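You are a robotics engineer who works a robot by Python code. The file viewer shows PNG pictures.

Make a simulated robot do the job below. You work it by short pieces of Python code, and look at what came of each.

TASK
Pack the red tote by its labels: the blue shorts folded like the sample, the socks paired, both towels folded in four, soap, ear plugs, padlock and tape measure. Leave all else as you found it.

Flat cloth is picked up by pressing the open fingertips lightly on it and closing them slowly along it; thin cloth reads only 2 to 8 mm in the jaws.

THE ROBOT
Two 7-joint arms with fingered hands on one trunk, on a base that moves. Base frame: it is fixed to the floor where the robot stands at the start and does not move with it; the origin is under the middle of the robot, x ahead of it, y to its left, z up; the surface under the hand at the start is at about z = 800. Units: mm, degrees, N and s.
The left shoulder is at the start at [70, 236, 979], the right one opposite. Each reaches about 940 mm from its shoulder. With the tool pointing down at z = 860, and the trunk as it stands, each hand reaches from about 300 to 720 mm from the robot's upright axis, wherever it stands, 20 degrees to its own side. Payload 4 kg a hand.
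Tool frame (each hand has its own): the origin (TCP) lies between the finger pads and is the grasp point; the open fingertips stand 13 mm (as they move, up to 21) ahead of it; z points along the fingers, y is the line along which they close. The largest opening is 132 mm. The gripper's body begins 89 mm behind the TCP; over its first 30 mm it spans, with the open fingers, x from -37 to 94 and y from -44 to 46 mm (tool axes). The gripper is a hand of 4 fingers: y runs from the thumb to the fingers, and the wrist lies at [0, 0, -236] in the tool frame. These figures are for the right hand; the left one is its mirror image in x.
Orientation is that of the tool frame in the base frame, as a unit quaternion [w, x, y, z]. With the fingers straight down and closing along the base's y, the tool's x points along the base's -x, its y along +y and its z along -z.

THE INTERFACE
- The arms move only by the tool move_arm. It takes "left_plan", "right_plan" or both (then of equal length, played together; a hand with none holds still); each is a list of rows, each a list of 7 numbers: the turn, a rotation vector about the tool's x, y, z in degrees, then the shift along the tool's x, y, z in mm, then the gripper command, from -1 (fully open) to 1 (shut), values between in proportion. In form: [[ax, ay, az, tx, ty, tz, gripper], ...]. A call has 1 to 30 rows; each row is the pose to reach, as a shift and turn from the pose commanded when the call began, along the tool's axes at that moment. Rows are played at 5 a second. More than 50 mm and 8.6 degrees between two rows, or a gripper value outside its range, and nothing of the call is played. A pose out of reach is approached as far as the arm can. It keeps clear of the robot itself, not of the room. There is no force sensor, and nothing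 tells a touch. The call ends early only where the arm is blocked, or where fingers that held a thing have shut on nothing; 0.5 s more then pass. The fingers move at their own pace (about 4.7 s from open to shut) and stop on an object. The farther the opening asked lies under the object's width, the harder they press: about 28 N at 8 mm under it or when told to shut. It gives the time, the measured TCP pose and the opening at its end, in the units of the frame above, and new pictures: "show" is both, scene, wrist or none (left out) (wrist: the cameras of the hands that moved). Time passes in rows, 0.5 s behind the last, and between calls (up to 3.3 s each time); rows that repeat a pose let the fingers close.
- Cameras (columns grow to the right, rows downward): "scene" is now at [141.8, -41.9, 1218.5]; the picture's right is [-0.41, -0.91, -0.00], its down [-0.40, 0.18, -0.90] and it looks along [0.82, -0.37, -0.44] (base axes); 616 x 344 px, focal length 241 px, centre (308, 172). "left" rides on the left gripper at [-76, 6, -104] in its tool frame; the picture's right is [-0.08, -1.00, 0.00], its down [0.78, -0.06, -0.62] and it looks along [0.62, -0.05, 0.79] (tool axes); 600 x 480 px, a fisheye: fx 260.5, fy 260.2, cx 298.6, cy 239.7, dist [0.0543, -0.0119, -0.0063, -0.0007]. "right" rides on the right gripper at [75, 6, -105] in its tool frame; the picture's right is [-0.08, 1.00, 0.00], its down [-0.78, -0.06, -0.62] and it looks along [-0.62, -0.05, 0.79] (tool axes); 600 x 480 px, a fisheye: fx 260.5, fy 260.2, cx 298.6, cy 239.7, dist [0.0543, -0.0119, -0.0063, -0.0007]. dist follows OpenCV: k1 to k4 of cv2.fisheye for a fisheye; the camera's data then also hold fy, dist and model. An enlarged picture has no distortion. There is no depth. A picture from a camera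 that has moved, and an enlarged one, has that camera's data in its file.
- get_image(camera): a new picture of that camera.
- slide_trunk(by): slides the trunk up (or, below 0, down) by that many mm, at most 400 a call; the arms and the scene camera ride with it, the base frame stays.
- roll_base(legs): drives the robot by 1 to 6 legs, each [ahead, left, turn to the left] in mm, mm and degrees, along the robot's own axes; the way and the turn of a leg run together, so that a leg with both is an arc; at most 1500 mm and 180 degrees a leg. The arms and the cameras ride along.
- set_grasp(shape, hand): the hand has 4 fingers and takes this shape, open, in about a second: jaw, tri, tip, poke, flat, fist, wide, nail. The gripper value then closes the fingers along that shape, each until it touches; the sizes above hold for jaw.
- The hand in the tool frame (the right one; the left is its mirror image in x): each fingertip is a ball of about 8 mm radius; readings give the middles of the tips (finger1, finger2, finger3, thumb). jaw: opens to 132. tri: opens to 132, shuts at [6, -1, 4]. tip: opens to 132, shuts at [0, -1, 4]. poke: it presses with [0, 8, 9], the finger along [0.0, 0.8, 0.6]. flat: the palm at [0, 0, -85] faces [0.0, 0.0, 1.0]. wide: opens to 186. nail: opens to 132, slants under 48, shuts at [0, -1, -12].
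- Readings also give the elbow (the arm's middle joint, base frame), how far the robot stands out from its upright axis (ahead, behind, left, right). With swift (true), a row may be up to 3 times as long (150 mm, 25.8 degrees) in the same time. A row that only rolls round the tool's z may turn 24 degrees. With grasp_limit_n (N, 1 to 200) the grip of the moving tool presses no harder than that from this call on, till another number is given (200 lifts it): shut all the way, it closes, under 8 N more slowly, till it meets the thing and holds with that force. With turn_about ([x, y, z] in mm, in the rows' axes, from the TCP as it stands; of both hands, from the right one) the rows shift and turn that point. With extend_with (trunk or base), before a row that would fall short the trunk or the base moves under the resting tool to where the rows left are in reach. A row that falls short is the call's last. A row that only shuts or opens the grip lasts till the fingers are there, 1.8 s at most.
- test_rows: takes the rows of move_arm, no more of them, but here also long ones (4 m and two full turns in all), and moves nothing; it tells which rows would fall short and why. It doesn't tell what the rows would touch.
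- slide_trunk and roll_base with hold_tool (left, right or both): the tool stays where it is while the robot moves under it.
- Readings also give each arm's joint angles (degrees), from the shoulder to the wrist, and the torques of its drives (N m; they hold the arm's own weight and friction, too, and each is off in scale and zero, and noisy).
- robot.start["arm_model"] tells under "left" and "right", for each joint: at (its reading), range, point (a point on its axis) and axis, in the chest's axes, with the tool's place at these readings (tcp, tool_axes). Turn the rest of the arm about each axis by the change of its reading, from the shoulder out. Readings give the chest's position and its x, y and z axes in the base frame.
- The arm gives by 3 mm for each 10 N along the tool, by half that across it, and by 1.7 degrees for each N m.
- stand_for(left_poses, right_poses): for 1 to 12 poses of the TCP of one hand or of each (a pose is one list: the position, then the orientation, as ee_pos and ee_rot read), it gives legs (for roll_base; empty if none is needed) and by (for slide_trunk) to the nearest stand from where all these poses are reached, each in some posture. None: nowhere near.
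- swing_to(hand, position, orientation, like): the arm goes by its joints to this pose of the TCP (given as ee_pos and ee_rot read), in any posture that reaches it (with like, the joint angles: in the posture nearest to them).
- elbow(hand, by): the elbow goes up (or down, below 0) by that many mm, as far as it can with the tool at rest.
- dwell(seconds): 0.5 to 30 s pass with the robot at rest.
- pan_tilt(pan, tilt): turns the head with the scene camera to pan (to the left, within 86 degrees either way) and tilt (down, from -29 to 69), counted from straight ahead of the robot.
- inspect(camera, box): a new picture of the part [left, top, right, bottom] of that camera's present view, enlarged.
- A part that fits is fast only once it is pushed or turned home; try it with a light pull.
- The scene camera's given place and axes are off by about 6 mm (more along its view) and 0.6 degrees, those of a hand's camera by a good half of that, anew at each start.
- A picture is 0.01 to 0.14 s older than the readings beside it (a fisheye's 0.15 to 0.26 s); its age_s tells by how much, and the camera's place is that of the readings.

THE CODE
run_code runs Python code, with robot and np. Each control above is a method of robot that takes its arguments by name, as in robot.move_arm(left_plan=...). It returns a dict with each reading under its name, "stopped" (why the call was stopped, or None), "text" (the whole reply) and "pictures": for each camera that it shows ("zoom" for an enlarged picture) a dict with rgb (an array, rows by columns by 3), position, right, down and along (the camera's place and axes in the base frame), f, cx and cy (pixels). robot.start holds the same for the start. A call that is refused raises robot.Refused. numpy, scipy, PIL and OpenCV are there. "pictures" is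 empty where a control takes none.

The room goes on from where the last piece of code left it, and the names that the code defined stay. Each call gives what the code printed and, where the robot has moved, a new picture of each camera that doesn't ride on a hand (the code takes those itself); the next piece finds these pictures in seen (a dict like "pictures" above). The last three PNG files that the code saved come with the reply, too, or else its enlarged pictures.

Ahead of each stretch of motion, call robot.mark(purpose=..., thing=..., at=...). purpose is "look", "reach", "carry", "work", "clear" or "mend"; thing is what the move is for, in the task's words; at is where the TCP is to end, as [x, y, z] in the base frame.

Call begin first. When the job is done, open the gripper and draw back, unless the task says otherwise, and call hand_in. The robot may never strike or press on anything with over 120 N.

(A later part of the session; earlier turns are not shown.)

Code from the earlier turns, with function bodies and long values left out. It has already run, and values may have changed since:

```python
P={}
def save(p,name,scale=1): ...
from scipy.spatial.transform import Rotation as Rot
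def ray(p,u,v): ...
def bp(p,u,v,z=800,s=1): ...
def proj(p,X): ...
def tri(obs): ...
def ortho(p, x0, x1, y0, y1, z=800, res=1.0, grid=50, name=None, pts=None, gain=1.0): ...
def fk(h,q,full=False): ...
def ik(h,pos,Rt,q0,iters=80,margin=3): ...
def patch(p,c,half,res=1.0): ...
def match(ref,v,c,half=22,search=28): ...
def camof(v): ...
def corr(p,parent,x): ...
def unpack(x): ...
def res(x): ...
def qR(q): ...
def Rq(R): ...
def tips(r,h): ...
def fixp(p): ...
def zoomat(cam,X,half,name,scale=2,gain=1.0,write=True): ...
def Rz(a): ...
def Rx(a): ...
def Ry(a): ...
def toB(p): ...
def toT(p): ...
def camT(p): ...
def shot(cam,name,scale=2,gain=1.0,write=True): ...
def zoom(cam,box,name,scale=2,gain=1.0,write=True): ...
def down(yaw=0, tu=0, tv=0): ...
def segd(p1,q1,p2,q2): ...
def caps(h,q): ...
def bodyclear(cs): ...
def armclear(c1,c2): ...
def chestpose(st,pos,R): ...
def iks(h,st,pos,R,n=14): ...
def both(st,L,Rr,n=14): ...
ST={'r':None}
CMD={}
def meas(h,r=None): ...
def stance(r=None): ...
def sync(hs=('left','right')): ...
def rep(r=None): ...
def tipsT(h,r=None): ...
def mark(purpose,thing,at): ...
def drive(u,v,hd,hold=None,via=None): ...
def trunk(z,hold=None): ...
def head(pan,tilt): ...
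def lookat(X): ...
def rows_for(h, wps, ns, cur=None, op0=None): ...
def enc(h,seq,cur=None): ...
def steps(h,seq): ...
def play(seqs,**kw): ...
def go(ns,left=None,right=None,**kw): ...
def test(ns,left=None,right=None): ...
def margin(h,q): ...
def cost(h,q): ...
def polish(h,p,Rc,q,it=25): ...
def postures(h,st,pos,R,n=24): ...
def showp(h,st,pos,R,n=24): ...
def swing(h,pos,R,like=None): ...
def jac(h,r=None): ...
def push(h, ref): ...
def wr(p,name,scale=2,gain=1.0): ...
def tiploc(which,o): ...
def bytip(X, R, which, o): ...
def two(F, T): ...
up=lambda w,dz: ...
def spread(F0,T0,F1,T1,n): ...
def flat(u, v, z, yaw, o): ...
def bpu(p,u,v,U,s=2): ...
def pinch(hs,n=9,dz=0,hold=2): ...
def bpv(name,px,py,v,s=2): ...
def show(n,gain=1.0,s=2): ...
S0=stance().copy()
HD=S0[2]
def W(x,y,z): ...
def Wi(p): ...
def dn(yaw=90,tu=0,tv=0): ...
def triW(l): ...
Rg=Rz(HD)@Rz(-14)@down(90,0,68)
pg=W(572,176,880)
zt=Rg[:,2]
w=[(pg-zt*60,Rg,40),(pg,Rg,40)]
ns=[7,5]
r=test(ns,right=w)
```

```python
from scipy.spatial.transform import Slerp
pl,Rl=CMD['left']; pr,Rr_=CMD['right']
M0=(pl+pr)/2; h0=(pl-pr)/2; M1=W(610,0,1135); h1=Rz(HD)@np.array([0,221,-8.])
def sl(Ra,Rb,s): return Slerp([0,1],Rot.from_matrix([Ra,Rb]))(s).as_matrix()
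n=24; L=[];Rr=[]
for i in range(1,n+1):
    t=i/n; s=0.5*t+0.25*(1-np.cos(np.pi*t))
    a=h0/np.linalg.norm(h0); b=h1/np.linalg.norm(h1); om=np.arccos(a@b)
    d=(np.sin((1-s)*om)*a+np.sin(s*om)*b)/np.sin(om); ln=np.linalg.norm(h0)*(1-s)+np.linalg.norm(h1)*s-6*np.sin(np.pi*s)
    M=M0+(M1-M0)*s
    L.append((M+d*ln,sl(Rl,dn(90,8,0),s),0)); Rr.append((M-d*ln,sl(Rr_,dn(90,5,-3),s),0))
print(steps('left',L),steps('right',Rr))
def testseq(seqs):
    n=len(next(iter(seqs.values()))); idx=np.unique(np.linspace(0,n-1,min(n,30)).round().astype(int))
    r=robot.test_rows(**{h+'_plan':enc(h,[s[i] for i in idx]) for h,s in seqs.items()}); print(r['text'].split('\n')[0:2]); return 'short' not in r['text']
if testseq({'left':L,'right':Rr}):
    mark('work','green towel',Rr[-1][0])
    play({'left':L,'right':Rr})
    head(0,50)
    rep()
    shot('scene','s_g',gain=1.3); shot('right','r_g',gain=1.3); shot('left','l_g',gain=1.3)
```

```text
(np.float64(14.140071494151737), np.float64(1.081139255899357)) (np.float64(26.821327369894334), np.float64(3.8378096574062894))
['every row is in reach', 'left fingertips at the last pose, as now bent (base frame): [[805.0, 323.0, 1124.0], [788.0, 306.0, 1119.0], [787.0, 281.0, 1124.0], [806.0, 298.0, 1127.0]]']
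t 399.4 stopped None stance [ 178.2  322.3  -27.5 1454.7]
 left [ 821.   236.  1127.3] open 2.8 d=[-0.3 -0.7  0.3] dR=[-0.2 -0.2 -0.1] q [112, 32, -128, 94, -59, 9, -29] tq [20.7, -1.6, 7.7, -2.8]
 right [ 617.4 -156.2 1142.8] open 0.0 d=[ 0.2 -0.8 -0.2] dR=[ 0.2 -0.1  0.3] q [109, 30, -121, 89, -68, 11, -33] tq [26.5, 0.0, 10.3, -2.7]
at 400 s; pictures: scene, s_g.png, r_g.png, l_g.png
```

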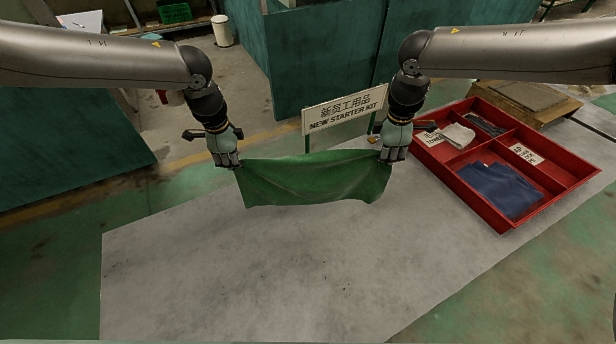

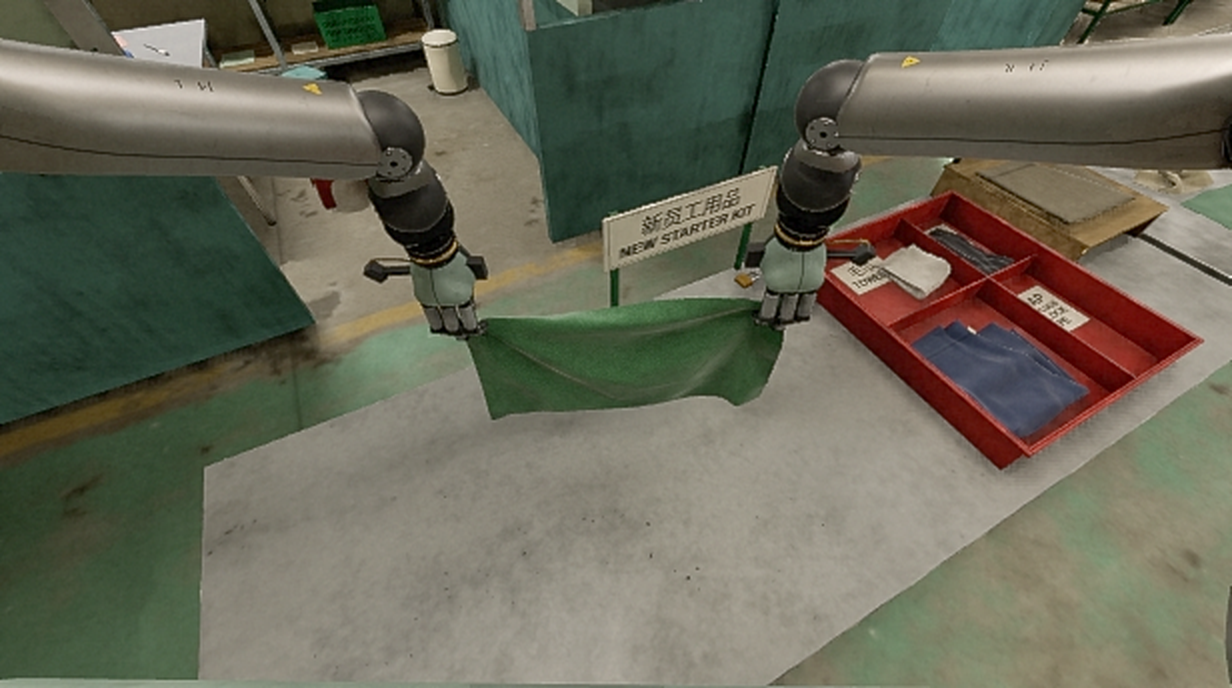

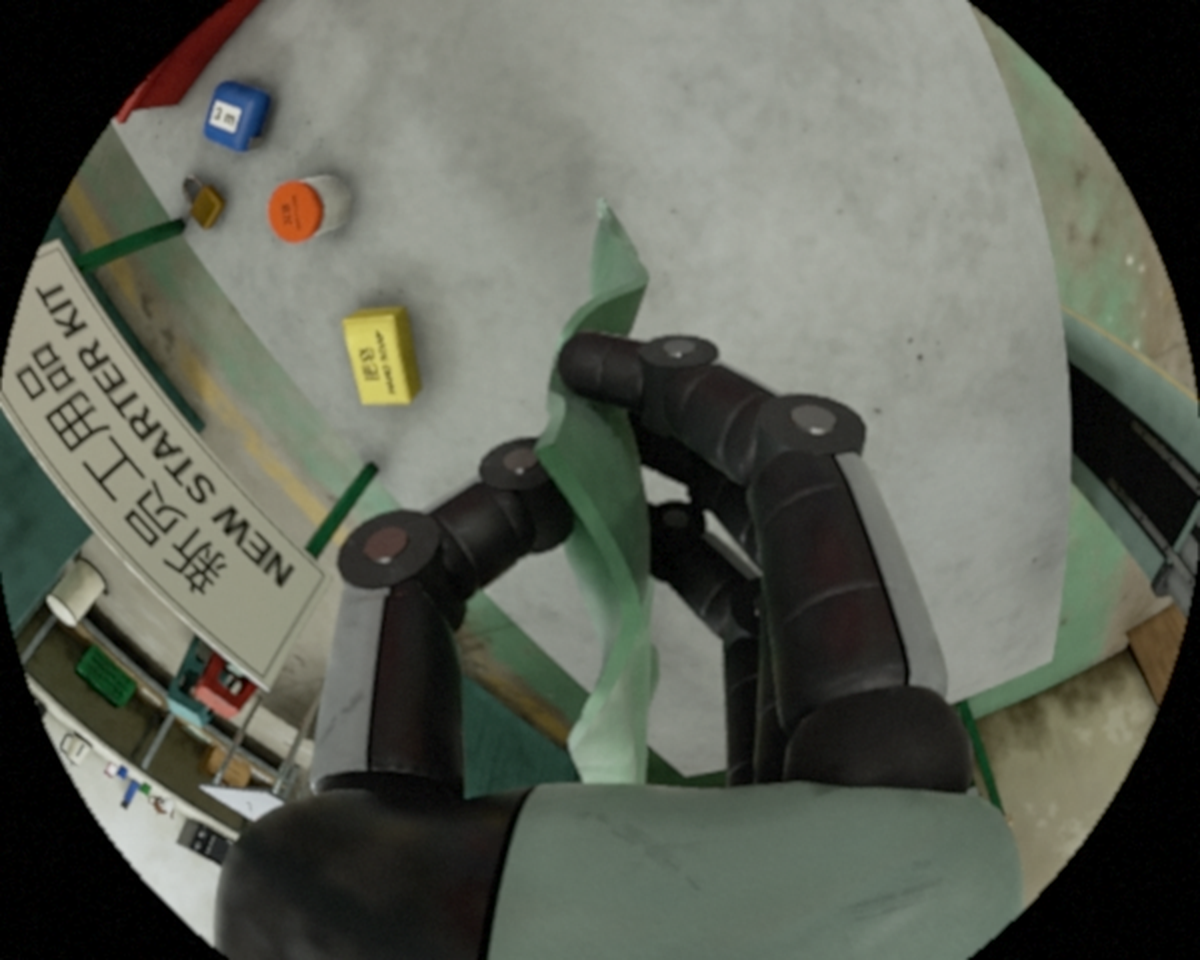

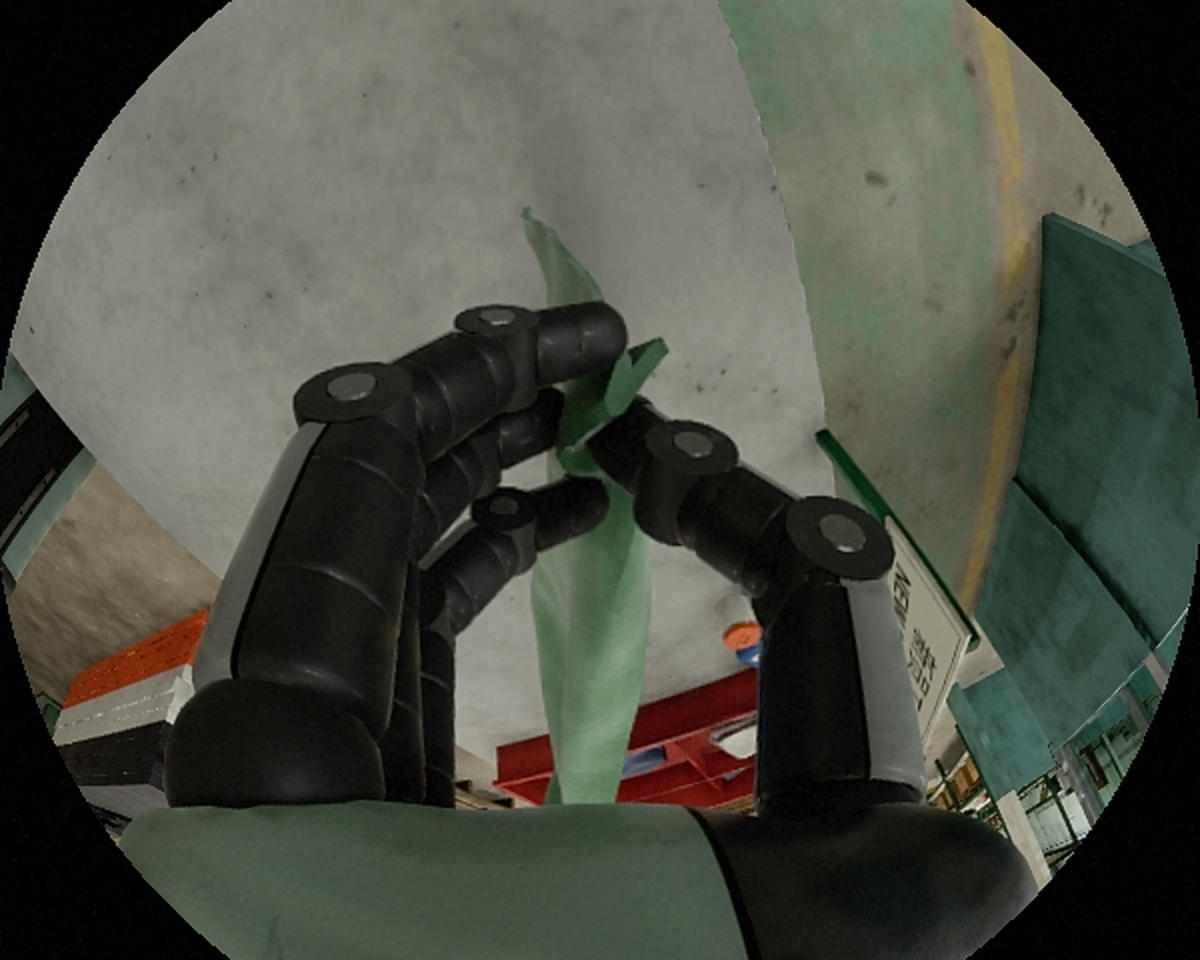

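```python
shot('right','r_g',write=False); shot('left','l_g',write=False)
zoomat('scene',W(610,0,1010),330,'g5',gain=1.6)
zoomat('left',W(600,200,950),150,'g5l',gain=1.4)
zoomat('right',W(600,-200,950),150,'g5r',gain=1.4)
```

```text
at 400 s; pictures: g5.png, g5l.png, g5r.png
```

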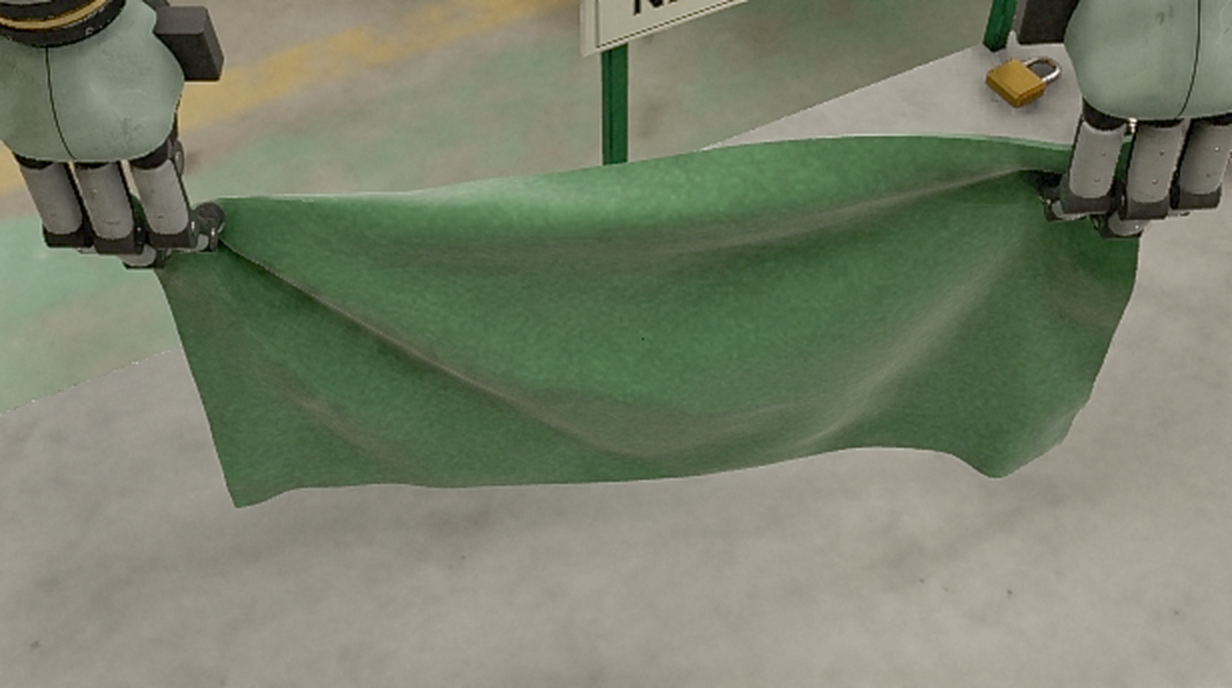

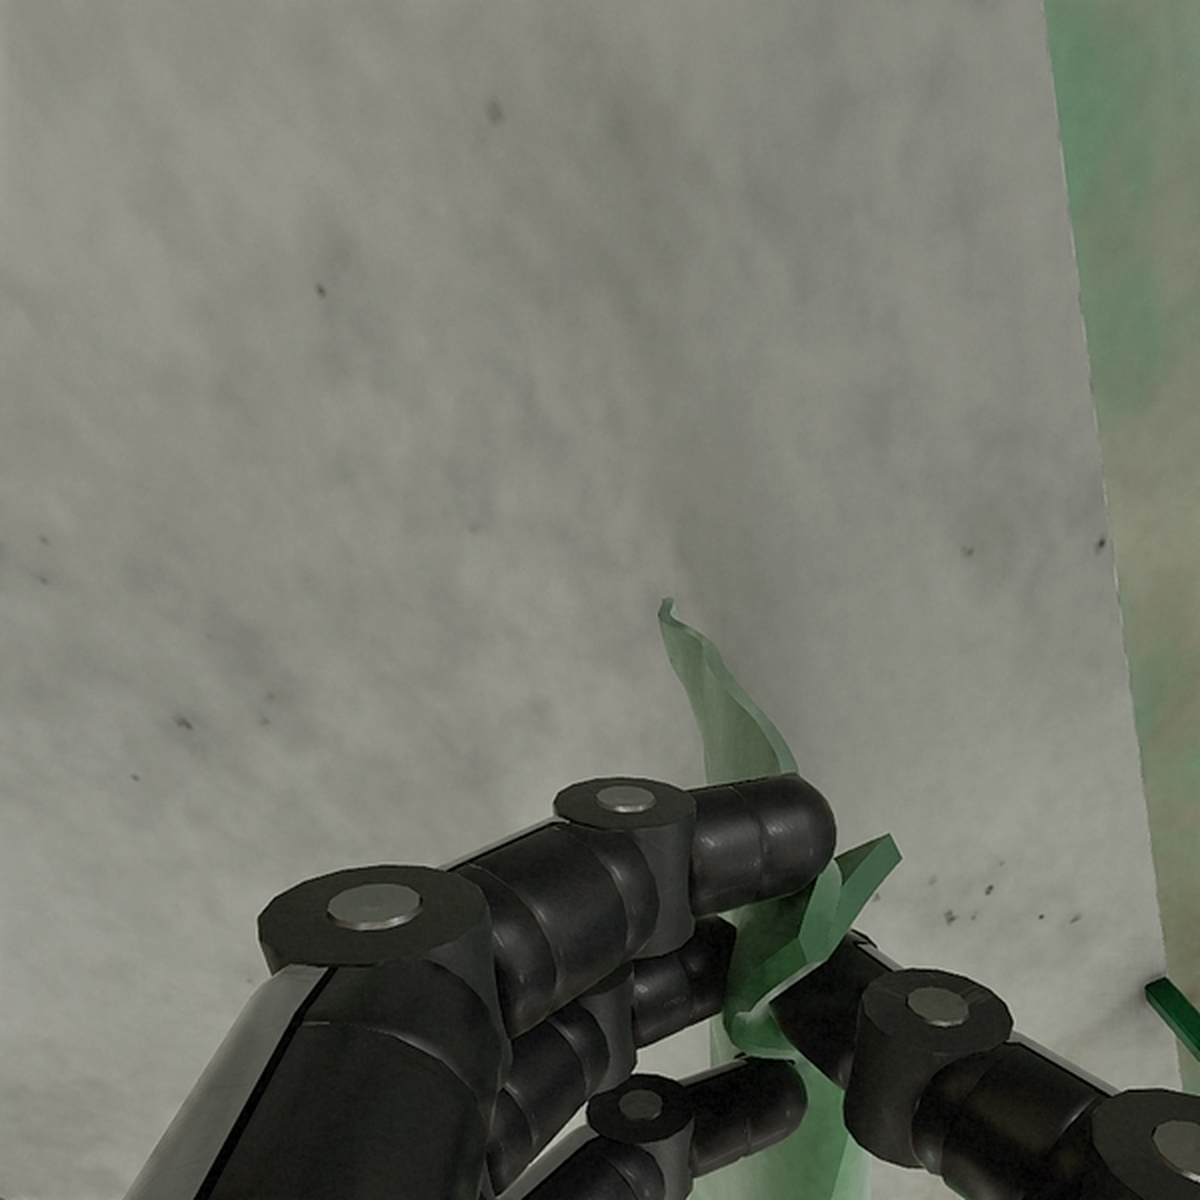

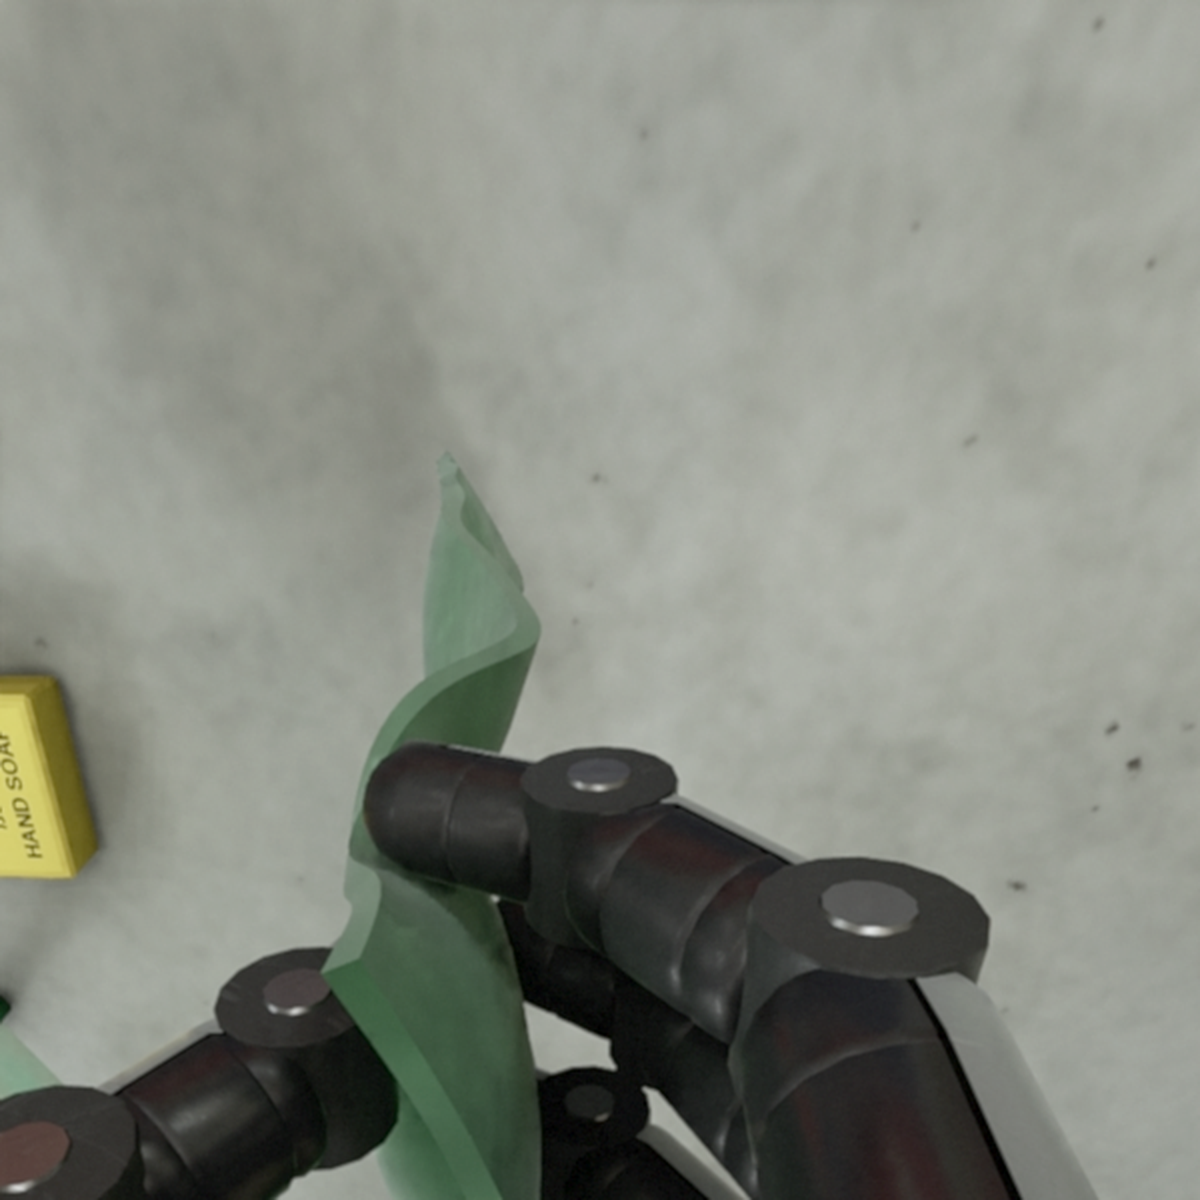

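```python
print('A',triW([('g5',237,506,2),('g5l',666,600,2)]))
print('D',triW([('g5',1063,438,2),('g5r',447,455,2)]))
print('D2',triW([('g5',997,477,2),('g5r',523,590,2)]))
def bpx(name,px,py,x,s=2):
    p=P[name]; o,d=ray(p,(px+.5)/s-.5,(py+.5)/s-.5); o=Wi(o); d=Rz(HD).T@d; return (o+d*(x-o[0])/d[0]).round()
for px in [(300,488),(450,487),(650,478),(870,447),(997,477)]: print([bpx('g5',*px,x).tolist() for x in (595,610,625)])
print('top',[bpx('g5',*px,615).tolist() for px in [(260,197),(420,190),(600,165),(850,135),(1050,143)]])
```

```text
A (array([597.1, 230.1, 871.1]), [2.8, 2.8])
D (array([ 631.1, -264.4,  895.4]), [1.7, 1.7])
D2 (array([ 608.1, -222.1,  888.6]), [2.2, 2.2])
[[595.0, 191.0, 892.0], [610.0, 197.0, 867.0], [625.0, 203.0, 843.0]]
[[595.0, 102.0, 894.0], [610.0, 105.0, 869.0], [625.0, 108.0, 845.0]]
[[595.0, -16.0, 905.0], [610.0, -17.0, 880.0], [625.0, -17.0, 856.0]]
[[595.0, -140.0, 939.0], [610.0, -145.0, 915.0], [625.0, -149.0, 892.0]]
[[595.0, -218.0, 907.0], [610.0, -225.0, 883.0], [625.0, -232.0, 859.0]]
top [[615.0, 174.0, 1125.0], [615.0, 96.0, 1130.0], [615.0, 11.0, 1148.0], [615.0, -104.0, 1168.0], [615.0, -196.0, 1163.0]]
at 400 s; pictures: none, as the robot has not moved
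```

```python
mark('work','green towel',W(450,-221,930))
trunk(1400); sync()
def pair(x,z,tu,o=0,y=222,dzr=0,dxr=0): return (W(x,y,z),dn(90,tu,0),o),(W(x+dxr,-y,z+dzr),dn(90,tu,-3),o)
def gopair(ns,pts,do=True,**kw):
    L=[p[0] for p in pts]; R_=[p[1] for p in pts]
    r=test(ns,left=L,right=R_)
    if 'short' not in r['text'] and do: return go(ns,left=L,right=R_,**kw)
rep()
gopair([3,6,7],[pair(592,1056,8),pair(520,995,10),pair(445,932,8)])
rep()
shot('scene','s_g',gain=1.3)
zoomat('scene',W(530,0,850),330,'g5',gain=1.6)
shot('right','r_g',gain=1.3)
```

```text
t 401.3 stopped None stance [ 178.2  322.3  -27.5 1399.6]
 left [ 819.9  237.1 1072.9] open 2.8 d=[0. 0. 0.] dR=[0. 0. 0.] q [112, 31, -128, 94, -58, 10, -29] tq [20.4, -1.8, 7.8, -3.4]
 right [ 616.7 -155.6 1088.6] open 0.0 d=[0. 0. 0.] dR=[0. 0. 0.] q [110, 30, -123, 89, -68, 12, -33] tq [26.3, -0.2, 9.9, -3.0]
left max step [17.6  0.6]
right max step [16.8  1.1]
every row is in reach
left fingertips at the last pose, as now bent (base frame): [[655.0, 388.0, 929.0], [637.0, 371.0, 924.0], [637.0, 346.0, 928.0], [654.0, 364.0, 932.0]]
right fingertips at the last pose, as now bent (base frame): [[467.0, -65.0, 931.0], [465.0, -39.0, 924.0], [485.0, -23.0, 928.0], [480.0, -45.0, 930.0]]
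t 405.2 stopped None stance [ 178.2  322.3  -27.5 1399.3]
 left [675.6 313.3 931.5] open 1.6 d=[ 0.1 -0.5 -0.5] dR=[0.2 0.2 0.3] q [91, 44, -124, 117, -57, -21, -21] tq [16.4, -0.8, 7.2, 1.1]
 right [471.1 -80.3 931.1] open 0.0 d=[ 0.6 -0.2 -0.9] dR=[-0.2 -0.  -0.2] q [92, 41, -125, 116, -59, -22, -19] tq [20.7, 1.0, 9.6, 0.3]
at 406 s; pictures: scene, s_g.png, g5.png, r_g.png
```

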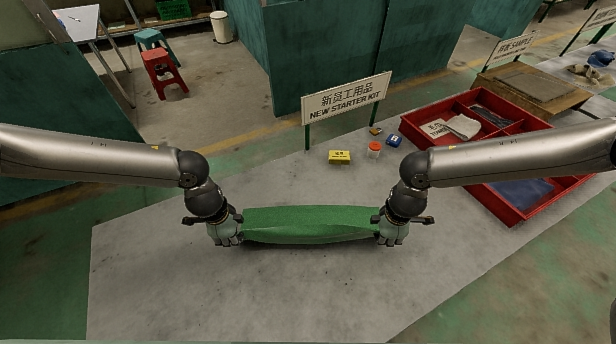

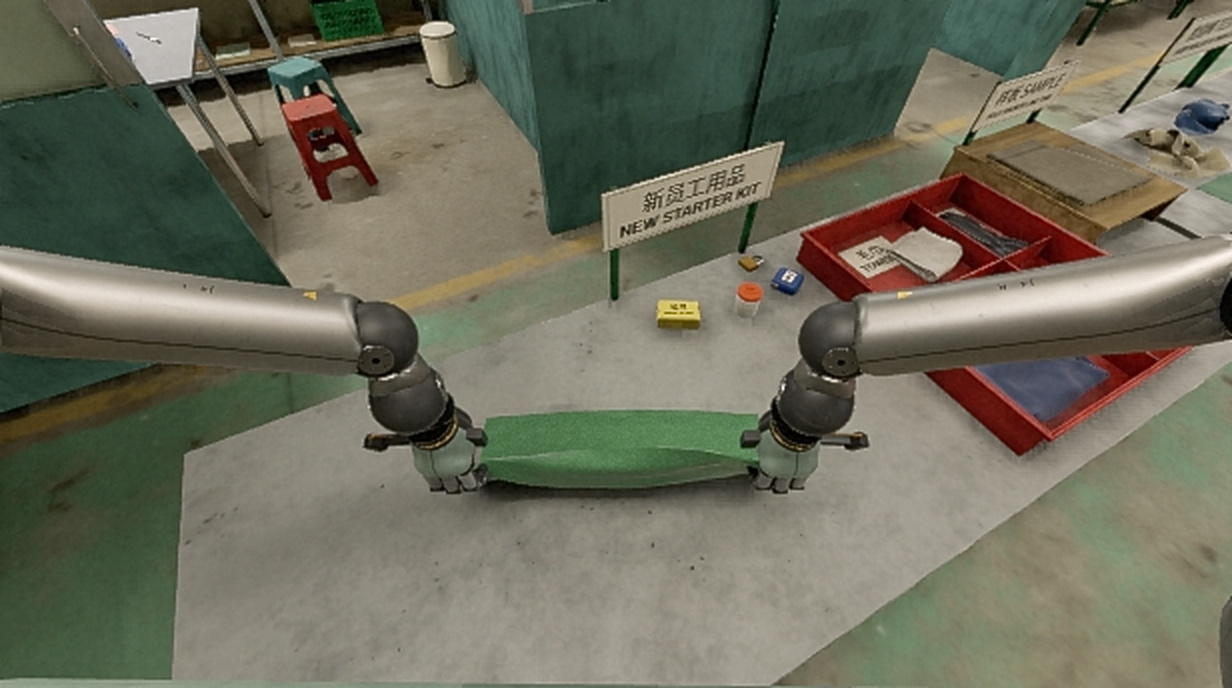

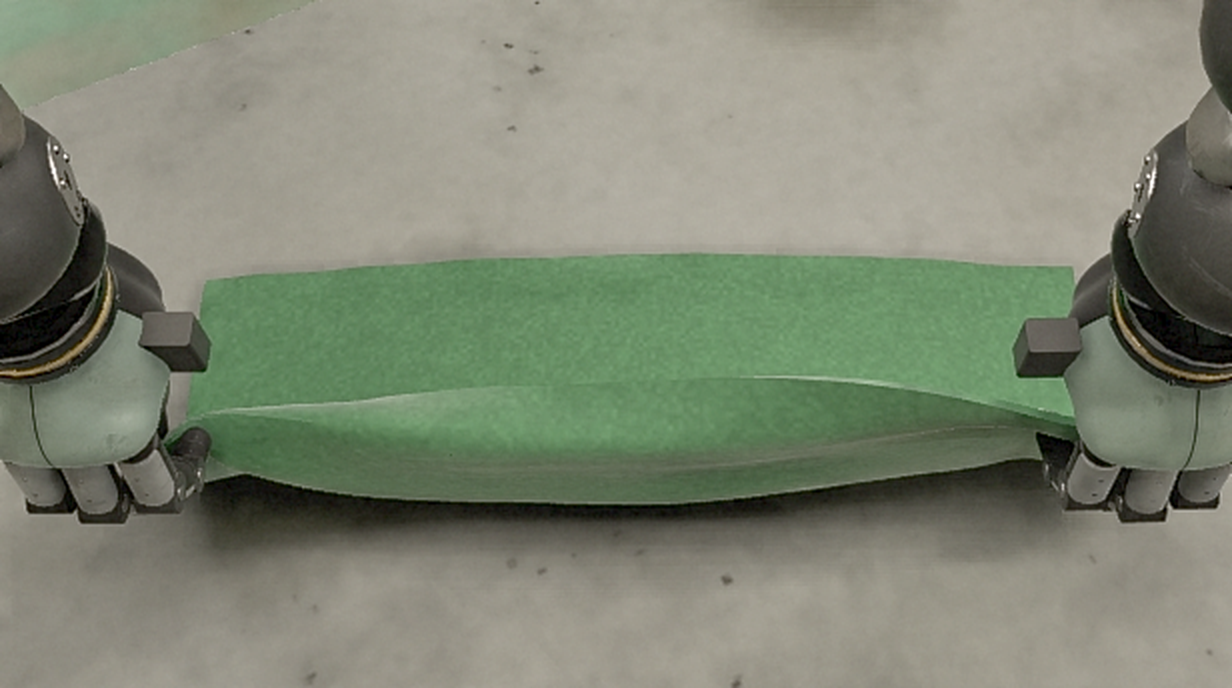

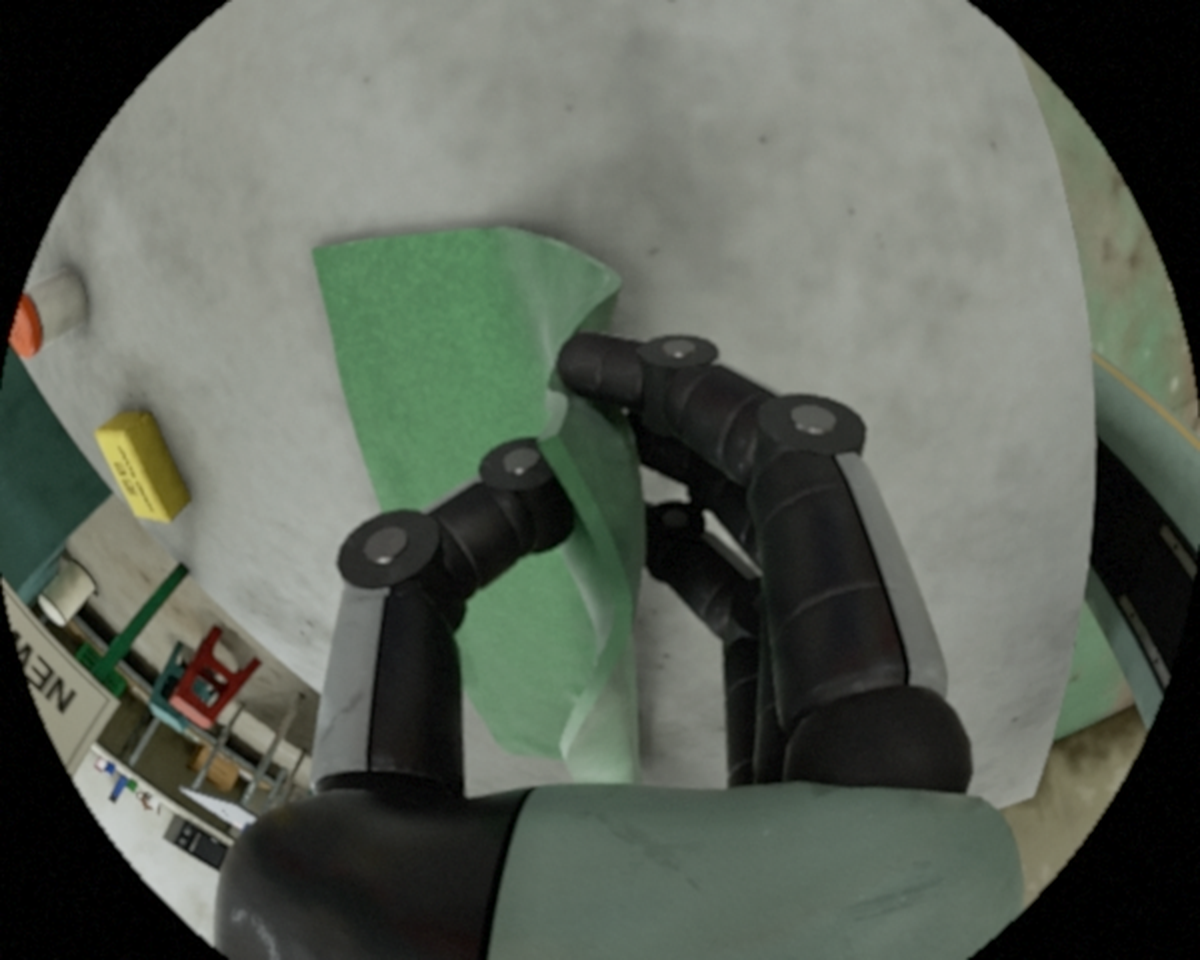

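```python
shot('left','l_g',gain=1.3)
print('A',Wi(bp('g5',206,281,805,2)).round(),'D',Wi(bp('g5',1073,268,805,2)).round(),'mid',Wi(bp('g5',680,254,805,2)).round())
print('D r',Wi(bp('r_g',314,249,805,2)).round(),'lift-off r',Wi(bp('r_g',503,228,805,2)).round())
print('near mid',[Wi(bp('g5',640,504,z,2)).round().tolist() for z in (815,830,850)])
zoomat('left',W(450,222,930),70,'g5l',gain=1.4)
```

```text
A [599. 247. 805.] D [ 610. -269.  805.] mid [619. -34. 805.]
D r [ 614. -271.  805.] lift-off r [ 507. -266.  805.]
near mid [[458.0, -10.0, 815.0], [452.0, -10.0, 830.0], [444.0, -9.0, 850.0]]
at 406 s; pictures: l_g.png, g5l.png
```

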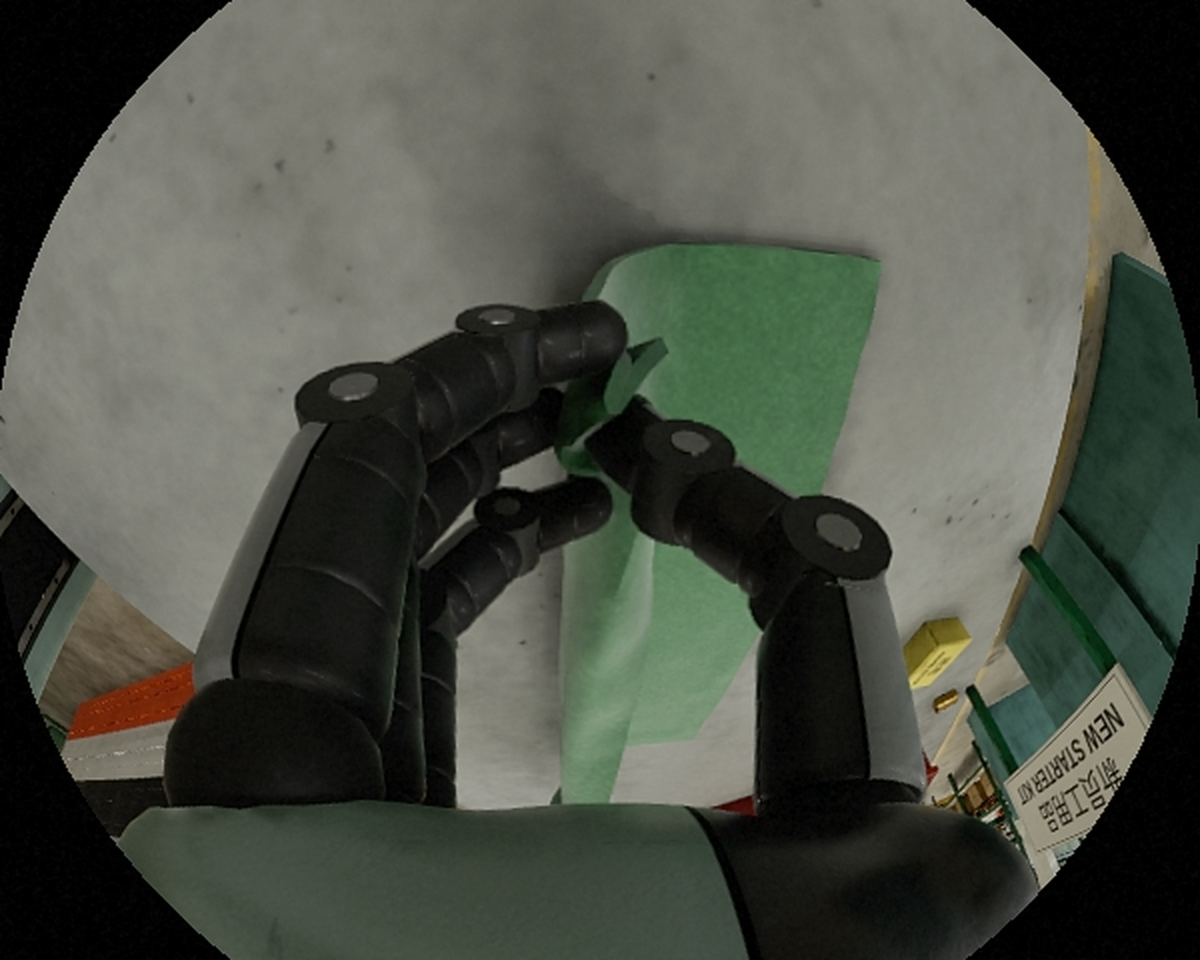

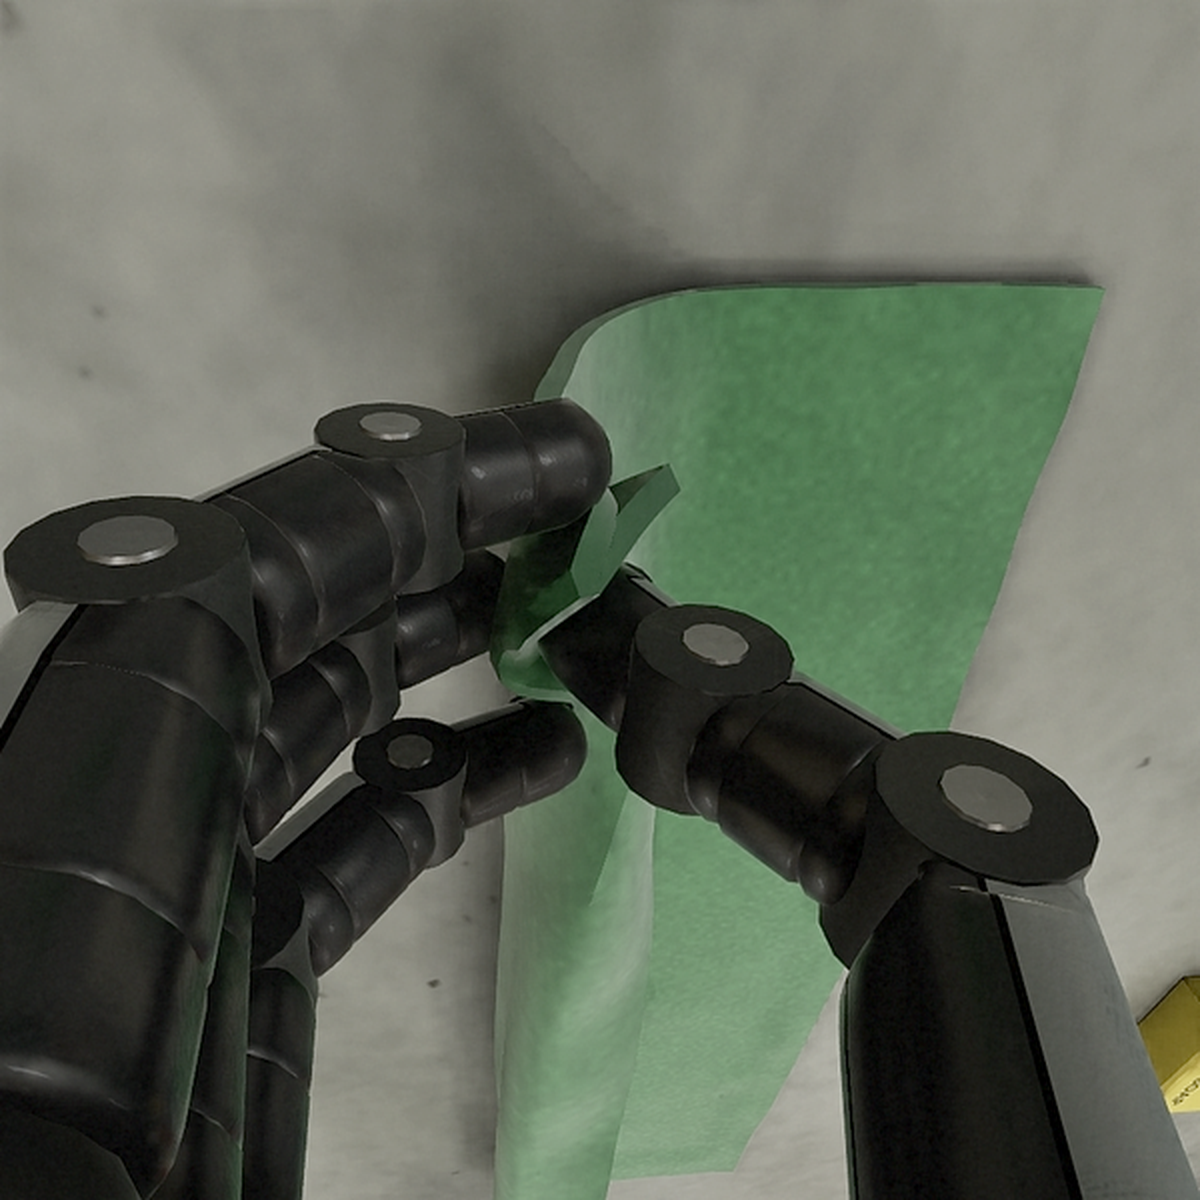

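```python
def pr2(xl,xr,z,tu,o=0,yl=224,yr=-238,zr=None): return (W(xl,yl,z),dn(90,tu,0),o),(W(xr,yr,zr or z),dn(90,tu,-3),o)
gopair([4,5,6],[pr2(478,484,912,2,yr=-230),pr2(522,535,870,-8,yr=-236),pr2(554,572,828,-14)])
rep()
zoomat('scene',W(540,0,820),330,'g5',gain=1.6)
shot('right','r_g',gain=1.3); shot('left','l_g',gain=1.3)
```

```text
left max step [13.1  2.2]
right max step [14.2  2.2]
every row is in reach
left fingertips at the last pose, as now bent (base frame): [[755.0, 349.0, 826.0], [736.0, 332.0, 825.0], [739.0, 306.0, 826.0], [755.0, 324.0, 825.0]]
right fingertips at the last pose, as now bent (base frame): [[577.0, -129.0, 827.0], [574.0, -103.0, 825.0], [595.0, -87.0, 824.0], [590.0, -110.0, 825.0]]
t 409.7 stopped None stance [ 178.2  322.3  -27.5 1401.7]
 left [774.1 264.1 827.8] open 1.2 d=[ 1.  -1.1 -0.2] dR=[ 0.1  0.1 -0. ] q [76, 14, -126, 47, -62, 23, -50] tq [21.2, 1.9, 3.0, -3.0]
 right [ 578.5 -152.8  826.8] open 0.0 d=[ 2.8  0.2 -1.2] dR=[ 0.2  0.  -0.2] q [72, 8, -127, 32, -66, 26, -58] tq [28.2, 2.5, 2.6, -4.1]
at 410 s; pictures: scene, g5.png, r_g.png, l_g.png
```

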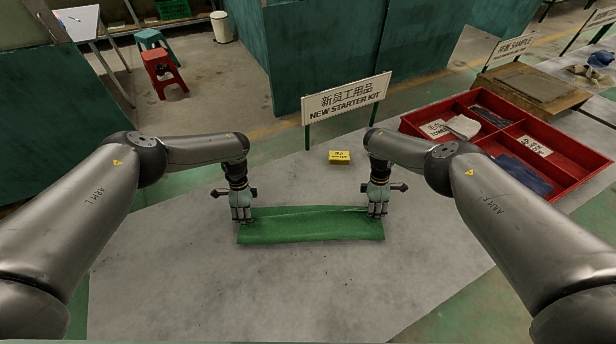

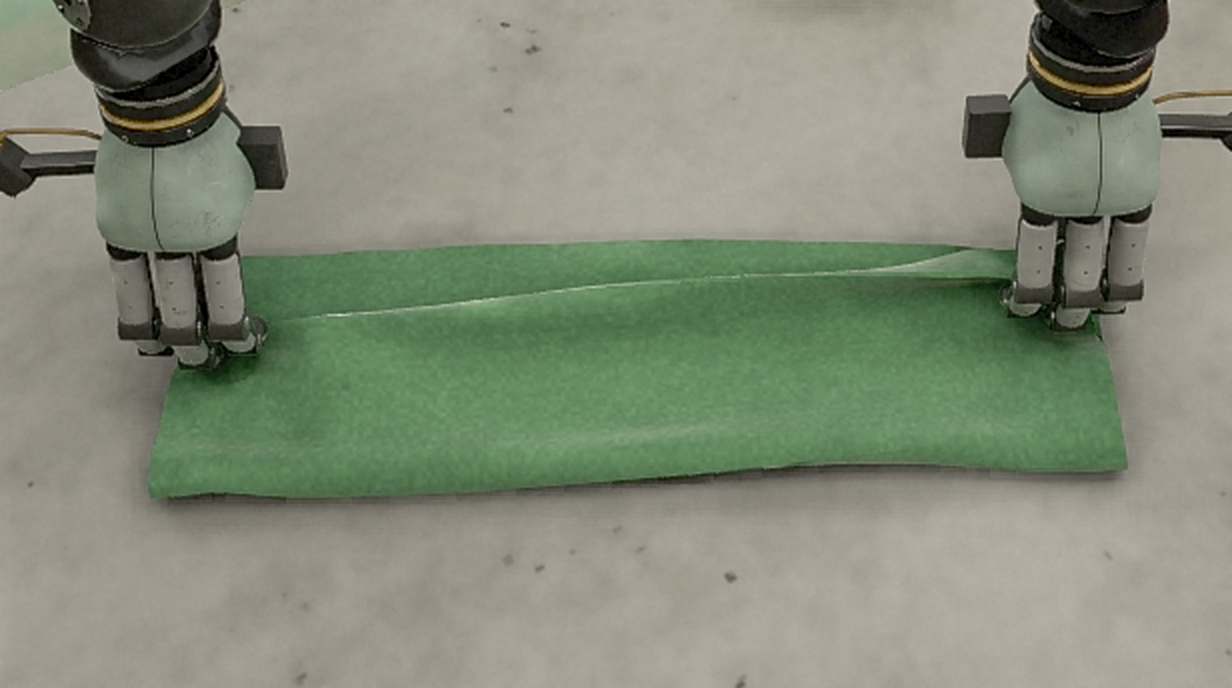

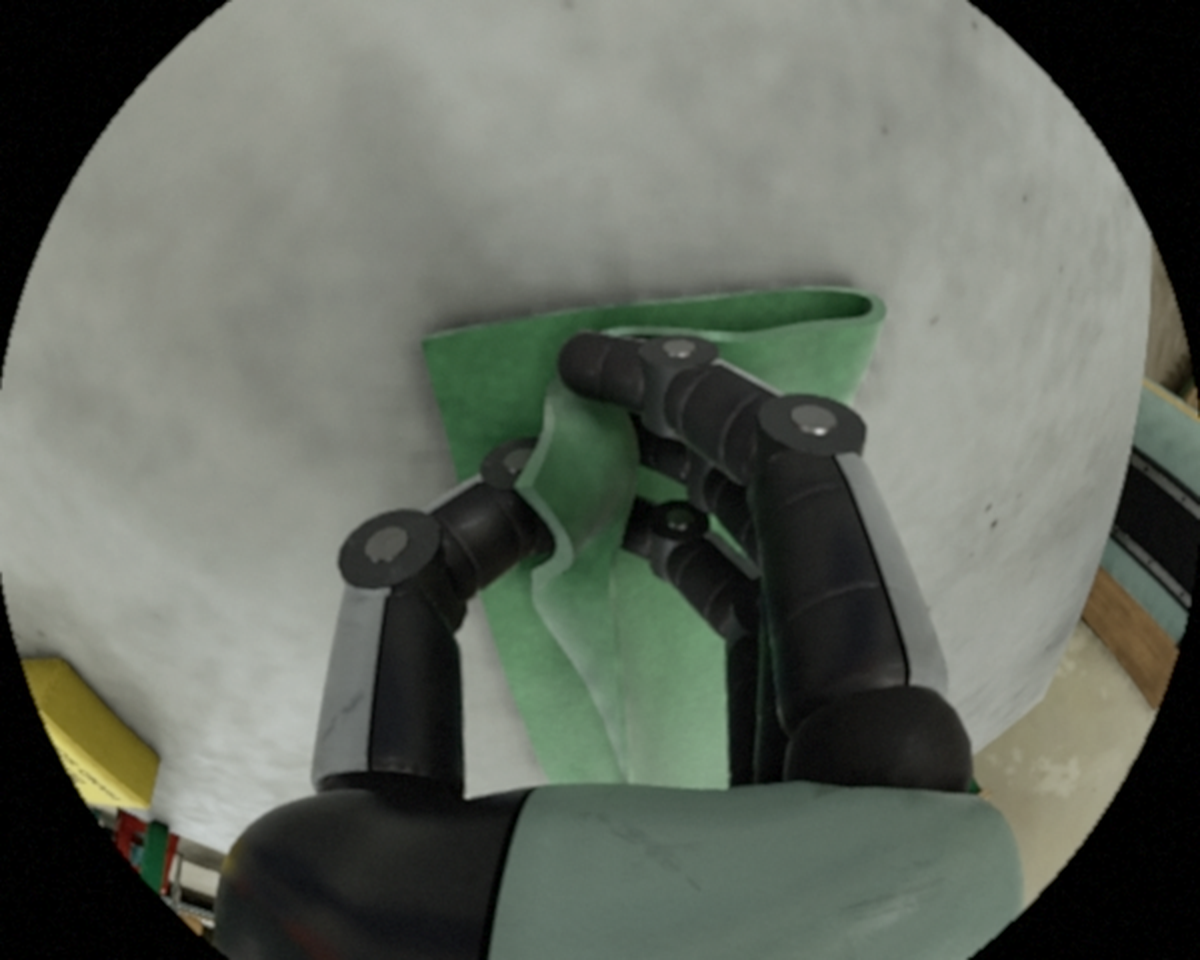

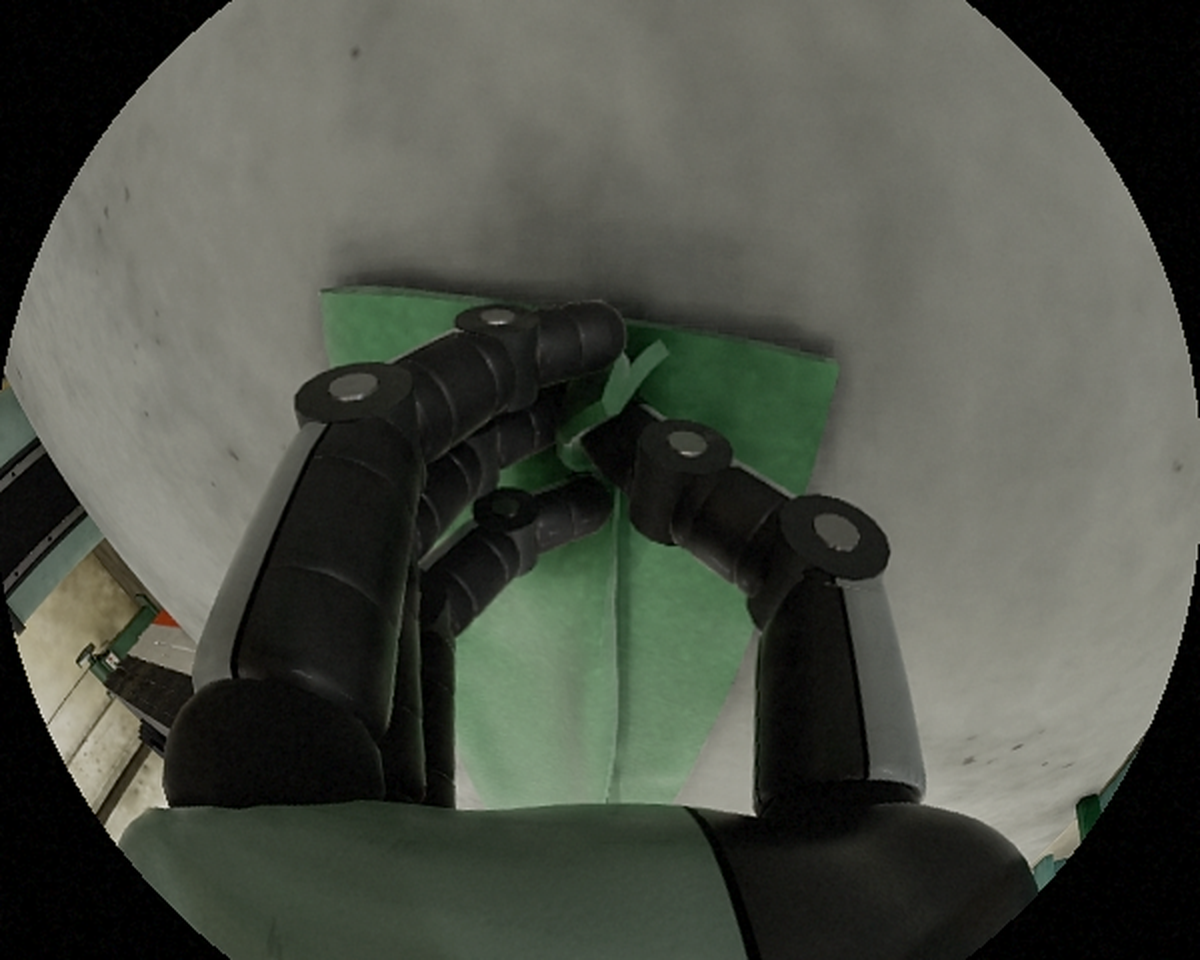

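```python
def Wb(n,px,py,z): return Wi(bp(n,px,py,z,2)).round()[:2].tolist()
print('bottom edge',[Wb('g5',*p,805) for p in [(250,257),(450,248),(680,240),(950,247)]],Wb('l_g',838,362,805),Wb('r_g',424,340,805))
print('top edge',[Wb('g5',*p,818) for p in [(280,321),(450,303),(650,282),(870,270)]])
print('fold',[Wb('g5',*p,810) for p in [(152,497),(450,494),(680,478),(870,464),(1126,469)]],Wb('l_g',321,290,815),Wb('r_g',884,305,812))
print('top edge tri',triW([('g5',280,321,2),('l_g',617,540,2)]))
zoomat('left',W(560,222,820),70,'g5l',gain=1.4)
zoomat('right',W(575,-238,830),70,'g5r',gain=1.4)
```

```text
bottom edge [[606.0, 215.0], [613.0, 100.0], [619.0, -33.0], [615.0, -189.0]] [608.0, 246.0] [613.0, -270.0]
top edge [[558.0, 189.0], [570.0, 96.0], [583.0, -15.0], [592.0, -139.0]]
fold [[460.0, 243.0], [463.0, 89.0], [472.0, -30.0], [480.0, -130.0], [478.0, -263.0]] [470.0, 246.0] [479.0, -262.0]
top edge tri (array([560.5, 187.5, 819.2]), [3.1, 3.1])
at 410 s; pictures: g5l.png, g5r.png
```

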